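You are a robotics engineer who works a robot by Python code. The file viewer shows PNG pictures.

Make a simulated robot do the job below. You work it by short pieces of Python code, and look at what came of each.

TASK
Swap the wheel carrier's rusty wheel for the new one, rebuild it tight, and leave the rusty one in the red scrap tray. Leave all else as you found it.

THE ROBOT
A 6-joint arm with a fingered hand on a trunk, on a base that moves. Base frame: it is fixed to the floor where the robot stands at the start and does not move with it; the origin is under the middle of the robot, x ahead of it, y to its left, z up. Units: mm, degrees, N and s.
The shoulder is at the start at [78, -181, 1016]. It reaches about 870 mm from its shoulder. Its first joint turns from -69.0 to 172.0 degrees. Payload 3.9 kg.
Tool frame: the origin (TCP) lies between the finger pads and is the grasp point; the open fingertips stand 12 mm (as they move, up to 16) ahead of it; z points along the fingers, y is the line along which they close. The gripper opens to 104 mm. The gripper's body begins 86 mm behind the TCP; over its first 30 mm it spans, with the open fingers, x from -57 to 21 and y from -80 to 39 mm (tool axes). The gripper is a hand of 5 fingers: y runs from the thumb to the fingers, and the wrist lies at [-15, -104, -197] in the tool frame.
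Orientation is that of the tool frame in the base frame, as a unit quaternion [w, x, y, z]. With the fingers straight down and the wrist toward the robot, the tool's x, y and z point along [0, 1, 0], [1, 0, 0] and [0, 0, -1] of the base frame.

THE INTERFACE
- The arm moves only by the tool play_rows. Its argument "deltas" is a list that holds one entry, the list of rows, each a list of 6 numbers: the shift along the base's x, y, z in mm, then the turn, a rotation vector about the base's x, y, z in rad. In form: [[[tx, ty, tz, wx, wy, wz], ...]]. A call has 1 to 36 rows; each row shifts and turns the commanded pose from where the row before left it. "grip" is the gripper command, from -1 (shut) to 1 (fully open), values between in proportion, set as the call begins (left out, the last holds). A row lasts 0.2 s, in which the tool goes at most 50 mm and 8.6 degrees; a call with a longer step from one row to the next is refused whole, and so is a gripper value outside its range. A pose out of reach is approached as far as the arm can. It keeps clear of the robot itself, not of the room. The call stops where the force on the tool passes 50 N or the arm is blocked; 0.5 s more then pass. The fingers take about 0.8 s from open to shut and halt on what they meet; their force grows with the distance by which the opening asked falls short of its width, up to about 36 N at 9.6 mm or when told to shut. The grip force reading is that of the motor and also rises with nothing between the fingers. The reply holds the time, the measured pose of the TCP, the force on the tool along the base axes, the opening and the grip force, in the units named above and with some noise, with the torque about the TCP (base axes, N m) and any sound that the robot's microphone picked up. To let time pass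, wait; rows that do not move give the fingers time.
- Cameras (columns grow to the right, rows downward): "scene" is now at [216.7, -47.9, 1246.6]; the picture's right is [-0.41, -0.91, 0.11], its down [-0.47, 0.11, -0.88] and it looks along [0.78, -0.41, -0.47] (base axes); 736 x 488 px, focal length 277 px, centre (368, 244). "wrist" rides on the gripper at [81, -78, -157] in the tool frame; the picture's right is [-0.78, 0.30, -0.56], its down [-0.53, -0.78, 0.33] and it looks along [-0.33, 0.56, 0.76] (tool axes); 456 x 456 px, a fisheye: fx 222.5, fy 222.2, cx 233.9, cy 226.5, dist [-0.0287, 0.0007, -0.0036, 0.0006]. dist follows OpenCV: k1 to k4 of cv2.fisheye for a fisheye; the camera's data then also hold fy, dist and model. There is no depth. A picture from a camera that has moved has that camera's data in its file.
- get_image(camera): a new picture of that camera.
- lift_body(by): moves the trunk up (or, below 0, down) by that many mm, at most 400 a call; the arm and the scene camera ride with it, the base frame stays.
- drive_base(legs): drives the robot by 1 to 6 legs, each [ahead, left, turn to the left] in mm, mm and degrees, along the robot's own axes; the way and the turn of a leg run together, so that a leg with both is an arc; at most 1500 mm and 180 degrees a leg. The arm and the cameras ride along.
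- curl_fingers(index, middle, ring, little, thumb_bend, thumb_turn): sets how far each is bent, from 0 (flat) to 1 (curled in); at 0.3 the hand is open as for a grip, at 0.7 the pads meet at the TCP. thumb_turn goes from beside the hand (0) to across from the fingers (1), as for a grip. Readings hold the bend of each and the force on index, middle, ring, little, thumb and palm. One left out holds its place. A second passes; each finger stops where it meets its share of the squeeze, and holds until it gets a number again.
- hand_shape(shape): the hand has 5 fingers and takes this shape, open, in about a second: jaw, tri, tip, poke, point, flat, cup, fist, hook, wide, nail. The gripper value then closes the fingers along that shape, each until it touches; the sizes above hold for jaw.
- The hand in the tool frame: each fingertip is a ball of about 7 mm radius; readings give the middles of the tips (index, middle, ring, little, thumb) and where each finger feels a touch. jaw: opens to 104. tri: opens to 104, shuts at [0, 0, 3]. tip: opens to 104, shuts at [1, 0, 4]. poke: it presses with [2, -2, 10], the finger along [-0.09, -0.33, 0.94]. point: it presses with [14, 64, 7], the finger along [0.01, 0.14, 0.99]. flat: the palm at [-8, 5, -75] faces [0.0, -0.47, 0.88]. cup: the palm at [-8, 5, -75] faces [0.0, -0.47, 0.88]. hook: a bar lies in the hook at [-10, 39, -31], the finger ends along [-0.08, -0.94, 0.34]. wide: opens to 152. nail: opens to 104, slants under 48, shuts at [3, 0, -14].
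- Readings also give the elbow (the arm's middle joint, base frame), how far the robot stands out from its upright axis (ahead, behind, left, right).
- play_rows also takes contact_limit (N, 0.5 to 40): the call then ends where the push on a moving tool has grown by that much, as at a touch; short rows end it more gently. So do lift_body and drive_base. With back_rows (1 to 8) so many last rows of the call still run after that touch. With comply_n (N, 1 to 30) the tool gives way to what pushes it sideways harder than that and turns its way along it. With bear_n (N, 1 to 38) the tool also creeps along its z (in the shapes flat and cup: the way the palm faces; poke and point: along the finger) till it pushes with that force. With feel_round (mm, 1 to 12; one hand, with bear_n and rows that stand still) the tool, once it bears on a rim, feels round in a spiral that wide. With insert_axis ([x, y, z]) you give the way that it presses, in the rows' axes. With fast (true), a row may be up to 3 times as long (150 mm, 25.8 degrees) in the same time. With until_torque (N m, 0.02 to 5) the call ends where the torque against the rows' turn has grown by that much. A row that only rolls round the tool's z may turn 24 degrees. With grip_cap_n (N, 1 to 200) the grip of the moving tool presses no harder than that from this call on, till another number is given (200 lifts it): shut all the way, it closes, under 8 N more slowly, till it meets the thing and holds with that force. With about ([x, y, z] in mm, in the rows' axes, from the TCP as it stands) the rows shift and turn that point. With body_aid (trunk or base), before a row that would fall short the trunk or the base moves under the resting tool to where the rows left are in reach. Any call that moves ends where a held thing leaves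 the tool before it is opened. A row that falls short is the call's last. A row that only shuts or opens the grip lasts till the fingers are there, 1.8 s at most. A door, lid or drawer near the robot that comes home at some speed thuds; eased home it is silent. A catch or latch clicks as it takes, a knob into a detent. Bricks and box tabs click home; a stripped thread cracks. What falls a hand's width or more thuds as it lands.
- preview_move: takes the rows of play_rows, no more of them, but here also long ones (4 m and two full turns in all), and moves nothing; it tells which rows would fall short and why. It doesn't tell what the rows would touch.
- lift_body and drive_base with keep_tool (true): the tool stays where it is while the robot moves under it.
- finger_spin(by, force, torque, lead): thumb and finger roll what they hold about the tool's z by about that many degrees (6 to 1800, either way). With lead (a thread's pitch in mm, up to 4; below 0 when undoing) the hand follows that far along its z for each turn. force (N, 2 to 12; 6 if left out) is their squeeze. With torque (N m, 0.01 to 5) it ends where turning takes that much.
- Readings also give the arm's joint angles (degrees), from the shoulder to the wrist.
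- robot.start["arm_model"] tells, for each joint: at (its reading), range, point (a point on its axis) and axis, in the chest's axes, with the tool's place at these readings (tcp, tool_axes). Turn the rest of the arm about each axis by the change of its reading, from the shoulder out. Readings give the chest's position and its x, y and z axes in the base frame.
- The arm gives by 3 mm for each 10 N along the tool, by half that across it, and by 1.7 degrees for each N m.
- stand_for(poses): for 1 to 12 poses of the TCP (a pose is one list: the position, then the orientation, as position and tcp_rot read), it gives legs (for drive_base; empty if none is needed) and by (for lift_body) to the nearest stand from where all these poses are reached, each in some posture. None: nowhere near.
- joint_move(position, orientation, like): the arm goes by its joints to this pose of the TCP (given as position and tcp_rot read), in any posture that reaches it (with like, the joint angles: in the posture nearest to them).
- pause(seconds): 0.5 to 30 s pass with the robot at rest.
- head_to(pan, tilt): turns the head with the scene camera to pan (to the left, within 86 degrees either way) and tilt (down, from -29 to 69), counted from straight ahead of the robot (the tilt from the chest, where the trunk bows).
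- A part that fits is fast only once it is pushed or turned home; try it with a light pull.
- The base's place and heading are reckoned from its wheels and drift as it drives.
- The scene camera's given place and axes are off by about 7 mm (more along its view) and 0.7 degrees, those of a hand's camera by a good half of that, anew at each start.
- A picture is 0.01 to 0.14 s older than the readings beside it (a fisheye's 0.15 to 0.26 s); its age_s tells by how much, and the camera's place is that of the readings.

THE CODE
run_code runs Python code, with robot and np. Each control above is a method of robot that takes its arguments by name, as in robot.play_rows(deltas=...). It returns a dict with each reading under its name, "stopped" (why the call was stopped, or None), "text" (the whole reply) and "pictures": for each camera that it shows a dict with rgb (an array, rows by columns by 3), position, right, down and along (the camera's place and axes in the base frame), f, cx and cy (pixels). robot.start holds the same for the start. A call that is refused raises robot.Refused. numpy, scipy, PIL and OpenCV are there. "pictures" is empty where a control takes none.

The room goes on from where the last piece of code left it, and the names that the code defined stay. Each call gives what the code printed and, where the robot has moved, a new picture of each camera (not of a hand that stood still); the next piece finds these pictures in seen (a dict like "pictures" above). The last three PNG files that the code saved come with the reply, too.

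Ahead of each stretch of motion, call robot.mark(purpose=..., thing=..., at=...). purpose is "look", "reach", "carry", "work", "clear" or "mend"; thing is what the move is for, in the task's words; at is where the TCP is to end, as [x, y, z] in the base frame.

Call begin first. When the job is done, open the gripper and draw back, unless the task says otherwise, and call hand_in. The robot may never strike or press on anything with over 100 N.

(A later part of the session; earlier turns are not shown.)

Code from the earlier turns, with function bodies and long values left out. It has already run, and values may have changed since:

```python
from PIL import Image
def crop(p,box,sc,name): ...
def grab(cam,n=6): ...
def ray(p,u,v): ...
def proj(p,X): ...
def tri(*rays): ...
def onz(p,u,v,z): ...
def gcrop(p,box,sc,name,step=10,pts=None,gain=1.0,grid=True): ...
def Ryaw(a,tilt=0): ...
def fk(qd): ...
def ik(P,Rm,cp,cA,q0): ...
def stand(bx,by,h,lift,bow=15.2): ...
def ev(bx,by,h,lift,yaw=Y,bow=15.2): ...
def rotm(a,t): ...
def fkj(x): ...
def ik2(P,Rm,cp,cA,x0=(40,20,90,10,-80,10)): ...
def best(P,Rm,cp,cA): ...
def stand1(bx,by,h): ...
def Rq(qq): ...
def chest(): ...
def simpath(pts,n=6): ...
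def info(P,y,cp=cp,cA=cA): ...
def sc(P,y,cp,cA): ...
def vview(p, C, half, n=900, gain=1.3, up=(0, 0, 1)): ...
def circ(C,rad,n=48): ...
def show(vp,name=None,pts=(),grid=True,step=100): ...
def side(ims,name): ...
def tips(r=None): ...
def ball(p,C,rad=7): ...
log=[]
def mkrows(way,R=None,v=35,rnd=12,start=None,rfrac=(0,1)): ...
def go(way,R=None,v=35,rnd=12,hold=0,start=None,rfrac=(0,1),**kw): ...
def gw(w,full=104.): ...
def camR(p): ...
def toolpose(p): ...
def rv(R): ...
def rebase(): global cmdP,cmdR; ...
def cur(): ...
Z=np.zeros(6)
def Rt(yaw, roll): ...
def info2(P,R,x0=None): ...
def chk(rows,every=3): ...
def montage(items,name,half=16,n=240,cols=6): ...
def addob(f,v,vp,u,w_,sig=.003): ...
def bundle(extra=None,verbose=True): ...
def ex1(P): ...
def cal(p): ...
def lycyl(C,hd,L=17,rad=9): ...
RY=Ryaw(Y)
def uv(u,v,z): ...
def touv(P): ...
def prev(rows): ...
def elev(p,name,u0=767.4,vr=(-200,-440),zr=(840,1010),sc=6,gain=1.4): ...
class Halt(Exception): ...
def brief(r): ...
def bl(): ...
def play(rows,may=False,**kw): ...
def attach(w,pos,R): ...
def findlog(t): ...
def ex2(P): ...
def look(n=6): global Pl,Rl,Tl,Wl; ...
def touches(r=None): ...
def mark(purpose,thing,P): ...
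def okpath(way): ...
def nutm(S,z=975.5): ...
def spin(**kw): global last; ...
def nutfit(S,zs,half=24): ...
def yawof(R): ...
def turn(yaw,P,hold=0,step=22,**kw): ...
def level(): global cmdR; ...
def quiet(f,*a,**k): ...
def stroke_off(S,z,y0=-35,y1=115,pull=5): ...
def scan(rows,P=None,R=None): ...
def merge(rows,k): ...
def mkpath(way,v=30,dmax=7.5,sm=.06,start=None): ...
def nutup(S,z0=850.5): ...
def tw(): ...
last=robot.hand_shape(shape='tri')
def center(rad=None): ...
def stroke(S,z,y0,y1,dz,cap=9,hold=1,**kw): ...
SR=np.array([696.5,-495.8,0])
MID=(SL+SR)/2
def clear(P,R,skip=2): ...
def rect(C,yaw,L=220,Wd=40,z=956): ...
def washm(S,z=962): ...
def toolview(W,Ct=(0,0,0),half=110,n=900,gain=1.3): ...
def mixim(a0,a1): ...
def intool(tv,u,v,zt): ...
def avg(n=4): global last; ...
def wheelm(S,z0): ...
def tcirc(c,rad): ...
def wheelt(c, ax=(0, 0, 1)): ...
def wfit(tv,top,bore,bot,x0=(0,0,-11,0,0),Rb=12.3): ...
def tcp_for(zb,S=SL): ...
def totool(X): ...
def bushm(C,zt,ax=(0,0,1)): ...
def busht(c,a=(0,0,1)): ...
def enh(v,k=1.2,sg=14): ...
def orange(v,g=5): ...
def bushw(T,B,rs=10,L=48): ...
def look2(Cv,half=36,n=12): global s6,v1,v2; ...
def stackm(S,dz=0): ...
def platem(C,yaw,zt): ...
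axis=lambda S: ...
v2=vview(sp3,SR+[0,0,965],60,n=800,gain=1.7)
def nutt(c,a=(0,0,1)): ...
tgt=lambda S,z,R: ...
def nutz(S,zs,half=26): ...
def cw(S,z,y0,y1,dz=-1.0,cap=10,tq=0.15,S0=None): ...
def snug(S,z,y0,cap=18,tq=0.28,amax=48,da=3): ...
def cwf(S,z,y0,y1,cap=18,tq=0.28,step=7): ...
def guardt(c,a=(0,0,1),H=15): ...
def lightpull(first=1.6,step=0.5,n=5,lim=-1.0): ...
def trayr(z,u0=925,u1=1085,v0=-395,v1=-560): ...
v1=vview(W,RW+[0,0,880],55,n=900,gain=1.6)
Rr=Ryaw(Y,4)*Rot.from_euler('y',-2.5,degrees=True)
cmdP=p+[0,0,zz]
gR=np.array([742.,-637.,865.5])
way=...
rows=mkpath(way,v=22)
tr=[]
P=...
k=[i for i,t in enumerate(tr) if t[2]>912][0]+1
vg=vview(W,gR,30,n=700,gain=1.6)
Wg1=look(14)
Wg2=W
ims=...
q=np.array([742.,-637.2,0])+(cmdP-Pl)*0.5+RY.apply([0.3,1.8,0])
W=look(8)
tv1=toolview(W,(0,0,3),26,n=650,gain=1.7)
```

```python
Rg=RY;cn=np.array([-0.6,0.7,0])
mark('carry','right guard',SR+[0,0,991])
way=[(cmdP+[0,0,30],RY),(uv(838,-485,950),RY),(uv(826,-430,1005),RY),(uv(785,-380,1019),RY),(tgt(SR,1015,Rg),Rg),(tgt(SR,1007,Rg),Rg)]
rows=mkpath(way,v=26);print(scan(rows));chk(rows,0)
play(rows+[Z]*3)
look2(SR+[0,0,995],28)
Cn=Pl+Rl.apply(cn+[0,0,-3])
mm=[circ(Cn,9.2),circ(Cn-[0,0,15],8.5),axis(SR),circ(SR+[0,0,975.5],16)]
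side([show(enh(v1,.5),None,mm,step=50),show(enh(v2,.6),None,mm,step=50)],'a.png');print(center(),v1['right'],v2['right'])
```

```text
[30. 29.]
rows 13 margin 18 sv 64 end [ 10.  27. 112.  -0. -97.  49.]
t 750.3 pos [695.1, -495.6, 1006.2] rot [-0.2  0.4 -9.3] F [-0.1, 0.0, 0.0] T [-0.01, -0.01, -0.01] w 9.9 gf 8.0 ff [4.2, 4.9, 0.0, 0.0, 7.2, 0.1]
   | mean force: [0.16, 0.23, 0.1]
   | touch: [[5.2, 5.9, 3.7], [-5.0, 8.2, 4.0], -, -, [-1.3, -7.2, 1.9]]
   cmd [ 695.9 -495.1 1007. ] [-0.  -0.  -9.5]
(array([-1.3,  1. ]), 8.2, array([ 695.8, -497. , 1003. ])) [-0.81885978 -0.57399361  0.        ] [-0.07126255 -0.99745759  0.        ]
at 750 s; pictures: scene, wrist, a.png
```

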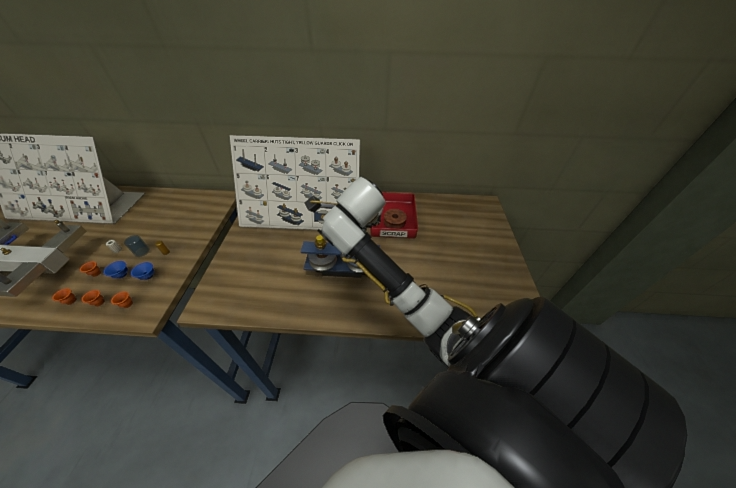

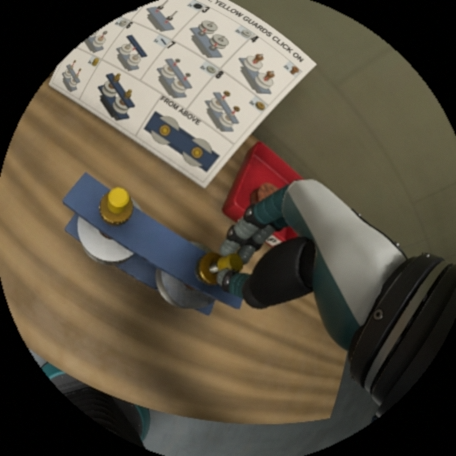

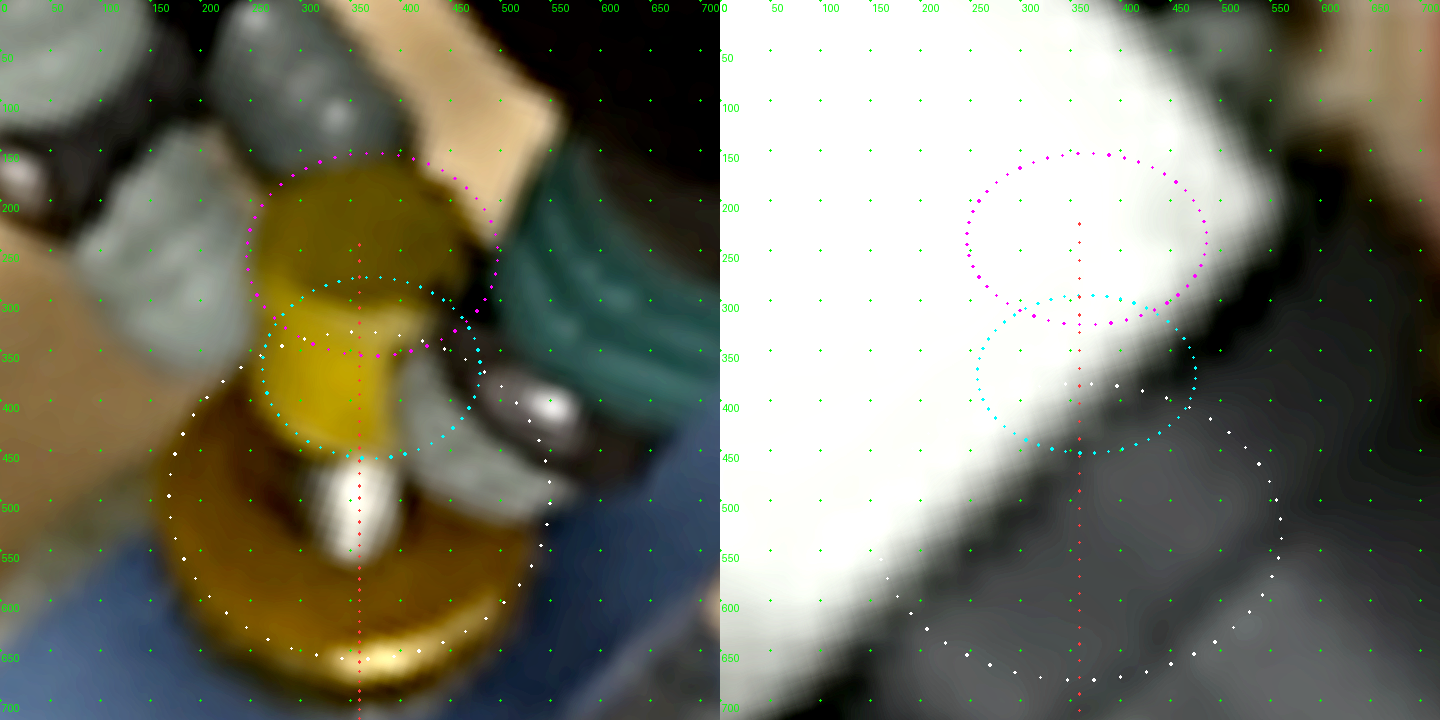

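```python
mark('work','right guard',SR+[0,0,990])
p=cmdP+[1.1,-0.5,0];p[2]=0
r=go([p+[0,0,1005],p+[0,0,1000],p+[0,0,988.6]],v=2,rnd=1,contact_limit=6,hold=2,may=True,grip_cap_n=10)
print(r['stopped'],r.get('heard'));zz=cmdP[2];cmdP=p+[0,0,zz];cmdR=Rg
if not r['stopped'] and not r.get('heard'):
    for i in range(4):
        r=play([np.r_[0,0,-0.5,0,0,0]]*2+[Z],may=True)
        if r.get('heard') or r['contact_force'][2]>7.5:break
Wsnap=look(10);t0=toolview(Wsnap,(0,0,6),26,n=650,gain=1.7);show(enh(t0,.5),'a.png',step=50)
```

```text
t 753.9 pos [697.5, -494.9, 991.6] rot [-0.2  0.4 -9.4] F [-0.8, -0.7, 4.0] T [0.02, 0.01, -0.03] w 8.6 gf 10.4 ff [5.3, 6.1, 0.0, 0.0, 9.6, 0.1]
   | mean force: [-1.02, 0.29, 2.75]
   | touch: [[6.2, 5.8, 4.0], [-4.8, 7.8, 4.2], -, -, [0.8, -8.8, 3.5]]
   | heard: snap
   cmd [ 697.  -495.6  988.6] [-0.  -0.  -9.5]
None snap
at 754 s; pictures: scene, wrist, a.png
```

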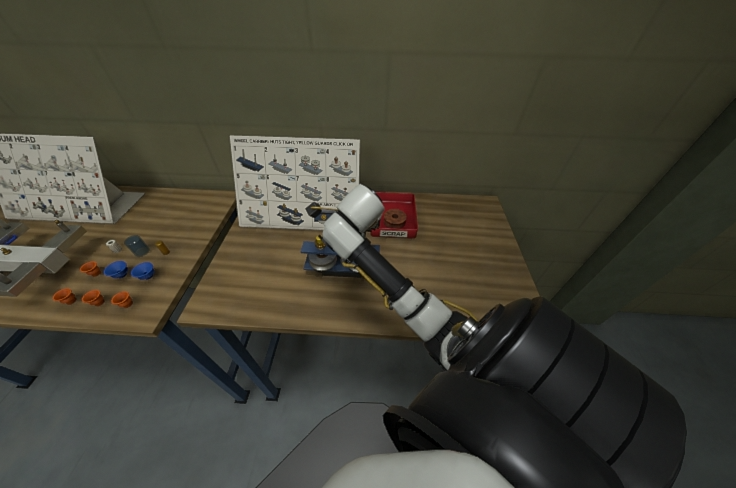

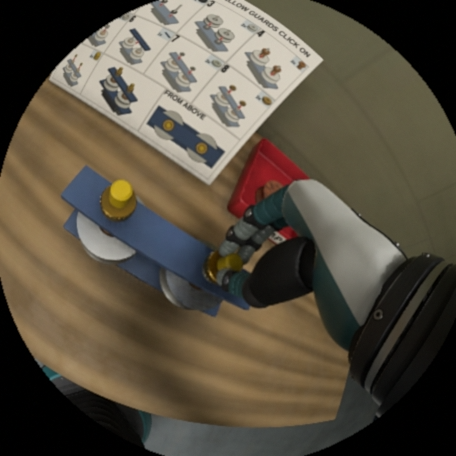

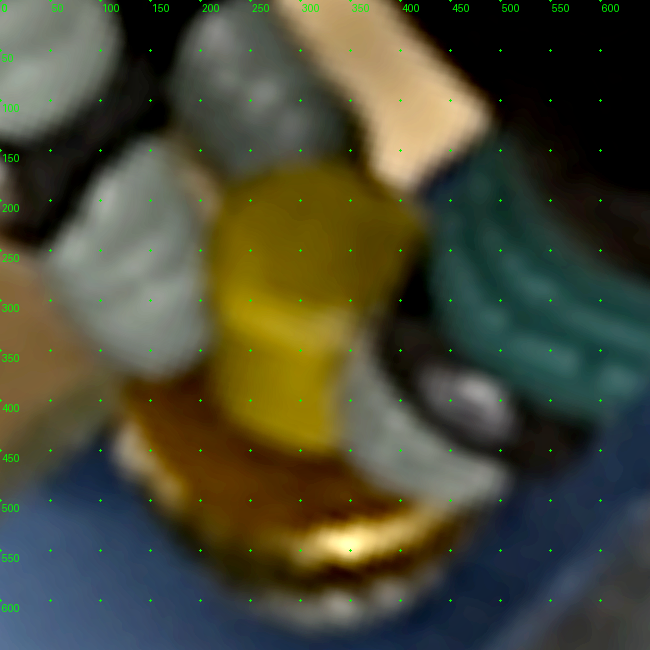

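```python
r=lightpull(first=2.2,step=0.6,n=4)
Wp=look(12);t1=toolview(Wp,(0,0,6),26,n=650,gain=1.7)
side([show(enh(t0,.5),step=50),show(enh(t1,.5),step=50),mixim(t0,t1)],'a.png')
```

```text
t 754.8 pos [697.7, -494.8, 991.9] rot [-0.1  0.4 -9.4] F [-2.2, 0.3, 2.5] T [0.0, 0.01, 0.0] w 8.5 gf 10.1 ff [4.8, 5.8, 0.0, 0.1, 9.8, 0.1]
   | mean force: [-1.94, -0.27, 2.2]
   | touch: [[6.8, 6.6, 4.6], [-5.2, 8.3, 3.9], -, -, [0.1, -8.8, 3.1]]
   cmd [ 697.  -495.6  990.8] [ 0.   0.  -9.5]
t 755.7 pos [697.3, -495.0, 991.9] rot [-0.2  0.5 -9.4] F [-3.1, -0.1, -0.5] T [-0.03, 0.0, 0.04] w 8.2 gf 10.2 ff [4.7, 5.2, 0.1, 0.1, 10.0, 0.0]
   | mean force: [-2.59, 0.02, 0.12]
   | touch: [[6.3, 6.0, 4.2], [-5.1, 8.5, 3.6], -, -, [-0.4, -8.9, 3.1]]
   cmd [ 697.  -495.6  991.4] [ 0.   0.  -9.5]
t 756.6 pos [697.0, -495.2, 992.1] rot [-0.1  0.4 -9.4] F [-1.4, 1.9, -1.6] T [0.04, 0.0, 0.0] w 8.2 gf 9.9 ff [5.5, 5.2, 0.1, 0.1, 9.8, 0.1]
   | mean force: [-1.61, 1.44, -0.66]
   | touch: [[6.4, 6.9, 4.4], [-5.4, 8.8, 3.9], -, -, [0.1, -7.8, 2.4]]
   cmd [ 697.  -495.6  992. ] [ 0.   0.  -9.5]
t 757.5 pos [697.4, -495.0, 991.3] rot [-0.2  0.5 -9.4] F [-1.5, 2.7, -3.1] T [0.0, 0.02, 0.0] w 8.1 gf 10.2 ff [5.3, 4.8, 0.0, 0.0, 9.4, 0.0]
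   | mean force: [-1.54, 1.88, -2.8]
   | touch: [[6.6, 6.0, 4.3], [-5.4, 8.0, 4.1], -, -, [0.7, -8.3, 3.4]]
   cmd [ 697.  -495.6  992.6] [ 0.   0.  -9.5]
at 758 s; pictures: scene, wrist, a.png
```

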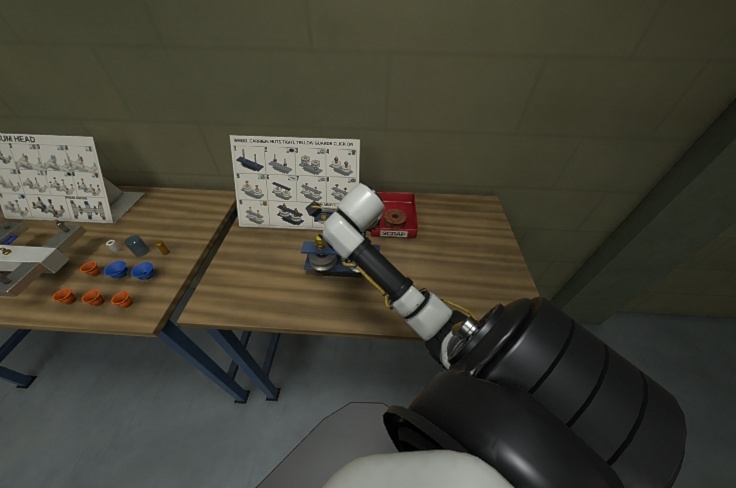

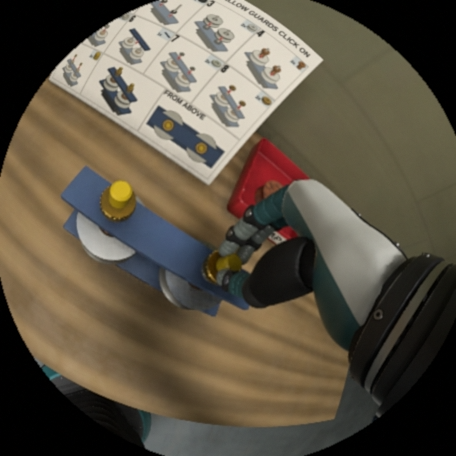

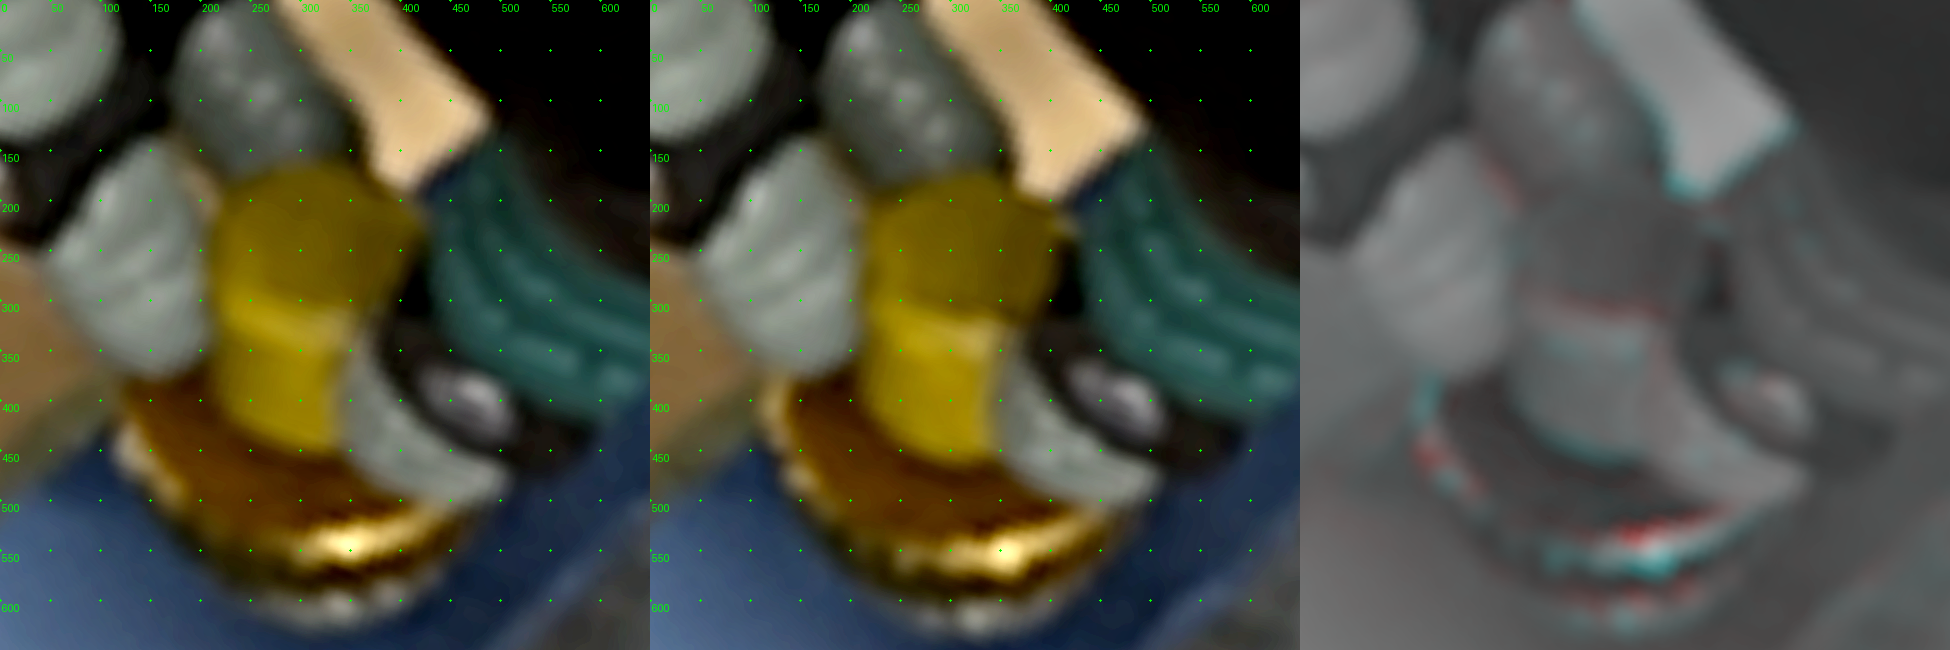

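```python
for end,yw in(((650,-330,1040),-9.5),((640,-260,1050),0),((660,-200,1060),10),((620,-300,1020),10),((680,-150,1080),10)):
    way=[(cmdP+[0,0,26],RY),(uv(735,-345,1030),RY),(uv(*end),Ryaw(yw))]
    rows=mkpath(way,v=30);print(end,yw,okpath(way),end=' ');chk(rows,0)
```

```text
(650, -330, 1040) -9.5 ok  rows 8 margin 8 sv 86 end [  11.   -1.  126.  -29. -107.   31.]
(640, -260, 1050) 0 BOD rows 9 margin 10 sv 86 end [  18.  -13.  119.  -35. -102.   21.]
(660, -200, 1060) 10 BOD rows 10 margin 10 sv 86 end [ 25. -13. 109. -30. -99.  16.]
(620, -300, 1020) 10 ok  rows 9 margin 12 sv 83 end [   7.   -7.  129.  -23. -100.   16.]
(680, -150, 1080) 10 ok  rows 12 margin 9 sv 86 end [ 34. -14.  98. -31. -97.  19.]
at 758 s; pictures: scene, wrist
```

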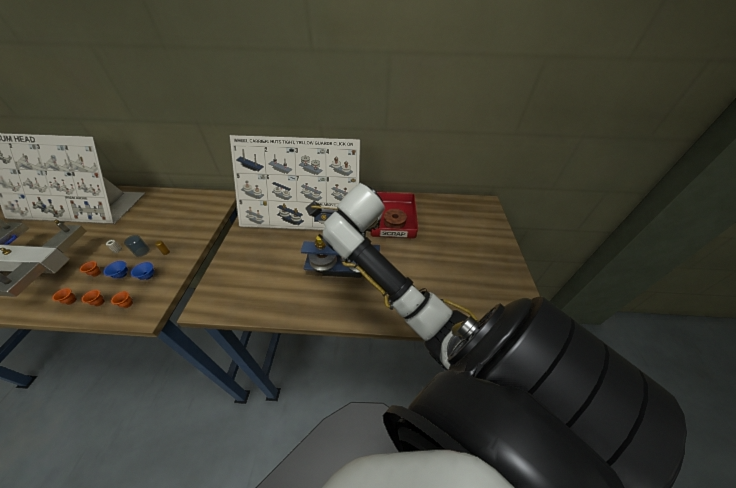

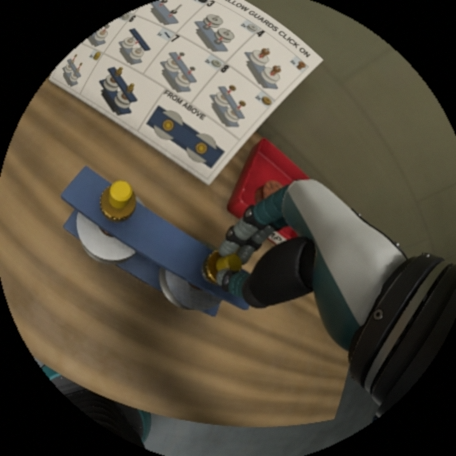

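```python
way=[(cmdP+[0,0,28],RY),(uv(745,-340,1040),RY),(uv(690,-130,1060),Ryaw(15))]
rows=mkpath(way,v=35);print(prev(rows)[:30],scan(rows[2:],cmdP+np.sum([d[:3] for d in rows[:2]],0),RY))
assert prev(rows).startswith('every')
mark('clear','right guard',way[-1][0])
play([Z],grip=gw(44),may=True)
play(rows+[Z]*2,grip=1)
W=look(10);s=cal(grab('scene',16));Sfin=s
side([show(vview(s,MID+[0,0,940],130,n=900,gain=1.5),None,grid=False),show(vview(W,MID+[0,0,940],130,n=900,gain=1.5),None,grid=False)],'a.png')
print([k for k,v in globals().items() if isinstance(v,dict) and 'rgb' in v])
```

```text
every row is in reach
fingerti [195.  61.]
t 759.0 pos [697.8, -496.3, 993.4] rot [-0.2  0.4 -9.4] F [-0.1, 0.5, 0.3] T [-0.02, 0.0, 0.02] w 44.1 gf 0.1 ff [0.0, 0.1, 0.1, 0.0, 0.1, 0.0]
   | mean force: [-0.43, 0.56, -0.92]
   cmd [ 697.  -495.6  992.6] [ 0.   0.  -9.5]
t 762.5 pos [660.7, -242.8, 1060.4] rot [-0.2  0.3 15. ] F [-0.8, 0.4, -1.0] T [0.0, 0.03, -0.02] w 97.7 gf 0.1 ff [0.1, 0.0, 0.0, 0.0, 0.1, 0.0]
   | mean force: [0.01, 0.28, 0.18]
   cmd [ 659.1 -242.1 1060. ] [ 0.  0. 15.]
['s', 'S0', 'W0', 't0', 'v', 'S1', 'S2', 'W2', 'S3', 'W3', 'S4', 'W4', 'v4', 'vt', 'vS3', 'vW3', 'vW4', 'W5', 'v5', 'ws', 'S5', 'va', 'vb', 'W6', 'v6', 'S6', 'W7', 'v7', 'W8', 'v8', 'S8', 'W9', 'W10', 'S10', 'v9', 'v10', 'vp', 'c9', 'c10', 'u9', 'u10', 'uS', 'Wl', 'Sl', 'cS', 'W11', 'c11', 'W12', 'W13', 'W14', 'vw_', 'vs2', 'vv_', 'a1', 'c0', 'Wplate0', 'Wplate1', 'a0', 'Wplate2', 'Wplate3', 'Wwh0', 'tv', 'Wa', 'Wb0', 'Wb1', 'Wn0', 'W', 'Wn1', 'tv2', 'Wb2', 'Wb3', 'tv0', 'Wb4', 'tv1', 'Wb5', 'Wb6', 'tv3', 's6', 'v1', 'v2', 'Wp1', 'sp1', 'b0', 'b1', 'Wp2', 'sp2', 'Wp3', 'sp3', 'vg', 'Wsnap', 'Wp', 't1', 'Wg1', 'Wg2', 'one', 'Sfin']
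at 767 s; pictures: scene, wrist, a.png
```

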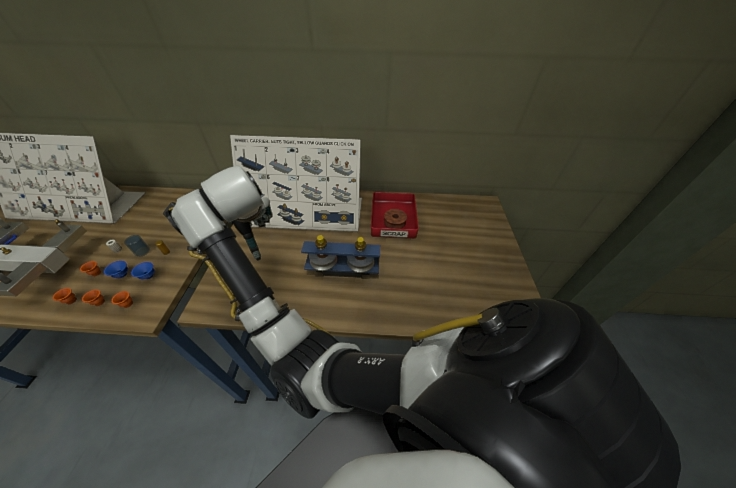

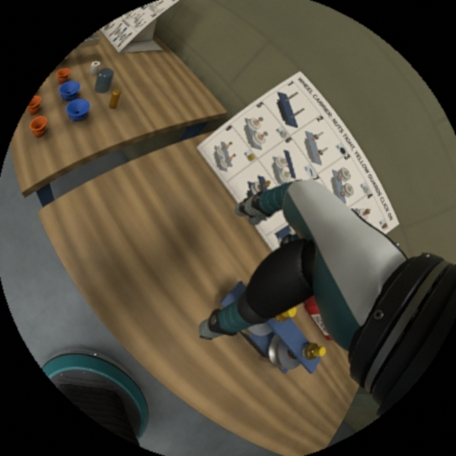

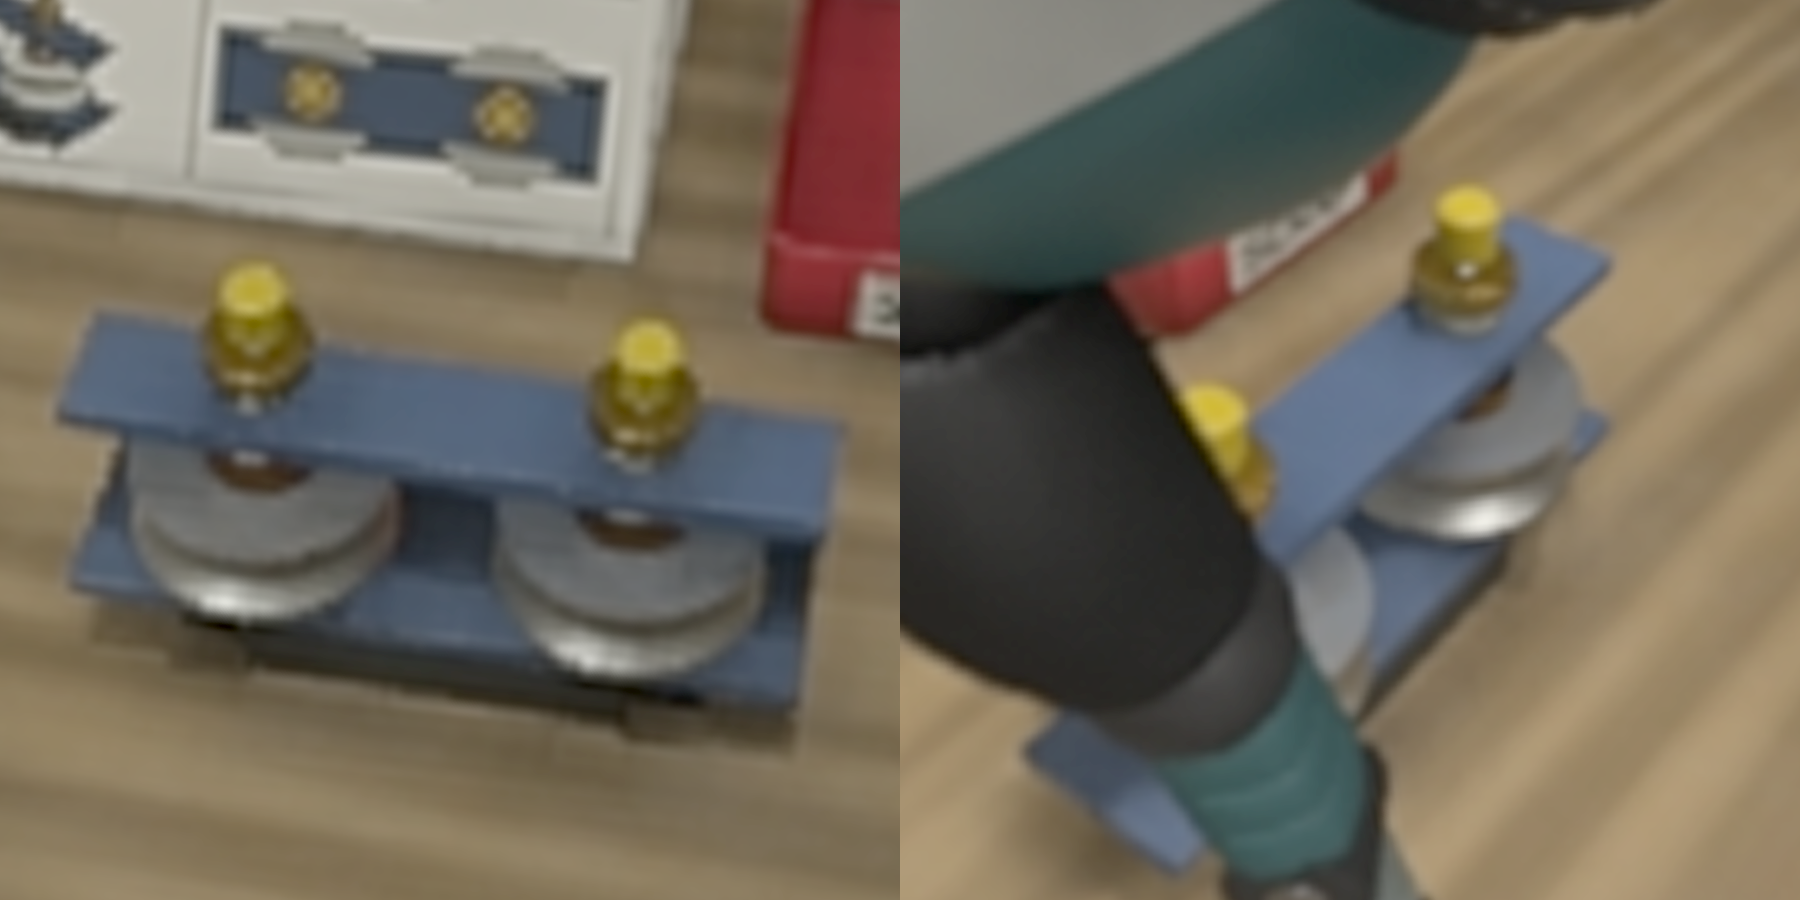

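```python
for k in('S1','S2','S3','S4','S5','S6','S8','S10'):print(k,np.round(globals()[k]['position']),np.round(globals()[k]['along'],2))
print(np.round(Sfin['position']),np.round(Sfin['along'],2))
best_=min(('S2','S3','S4','S5','S6'),key=lambda k:np.linalg.norm(globals()[k]['position']-Sfin['position'])+500*np.linalg.norm(globals()[k]['along']-Sfin['along']));print(best_)
So=cal(globals()[best_])
a=vview(So,MID+[0,0,940],130,n=800,gain=1.5);b=vview(Sfin,MID+[0,0,940],130,n=800,gain=1.5)
side([show(a,grid=False),show(b,grid=False)],'a.png')
side([Image.fromarray(So['rgb']),Image.fromarray(Sfin['rgb'])],'b.png')
print([(e['time'],e['heard']) for e in log if e.get('heard')], max(np.linalg.norm(e['contact_force']) for e in log))
```

```text
S1 [  81.  -49. 1594.] [ 0.88 -0.41 -0.25]
S2 [ 179. -383. 1539.] [ 0.68 -0.07 -0.73]
S3 [ 174. -460. 1539.] [ 0.68 -0.07 -0.73]
S4 [ 175. -455. 1539.] [ 0.68 -0.07 -0.73]
S5 [ 175. -456. 1539.] [ 0.68 -0.07 -0.73]
S6 [ 175. -456. 1539.] [ 0.68 -0.07 -0.73]
S8 [ 175. -456. 1539.] [ 0.68 -0.07 -0.73]
S10 [ 177. -457. 1539.] [ 0.68 -0.07 -0.73]
[ 177. -456. 1539.] [ 0.67 -0.08 -0.73]
S4
[(27.2, 'pop'), (69.3, 'pop'), (213.8, 'thud'), (710.0, 'snap'), (753.9, 'snap')] 10.84158659975559
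at 767 s; pictures: a.png, b.png
```

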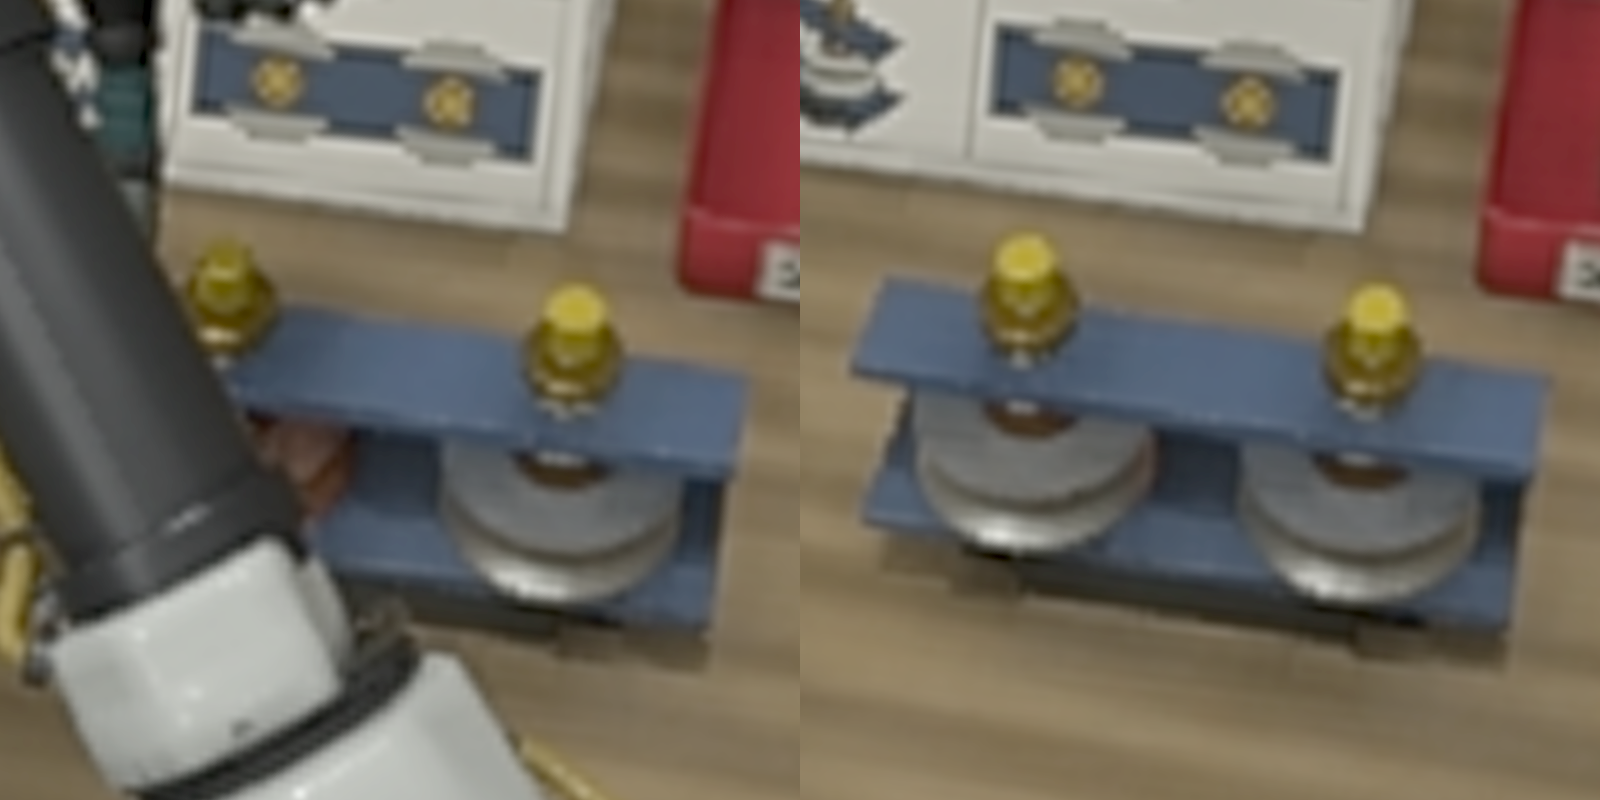

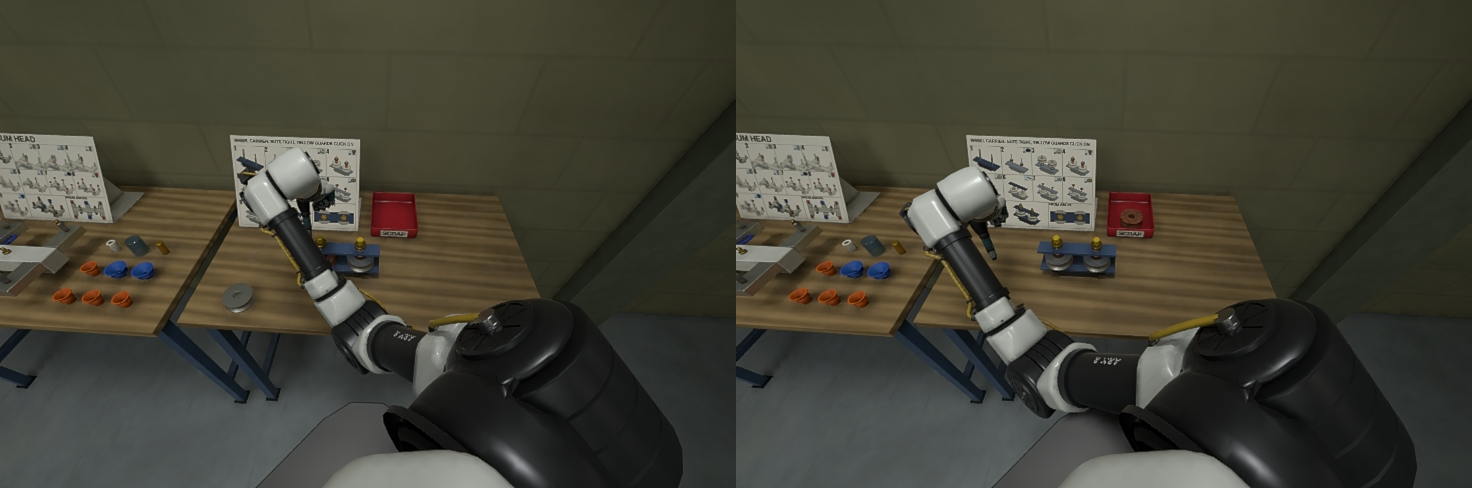

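Request:
hand_in()

```text
Handed in.
```

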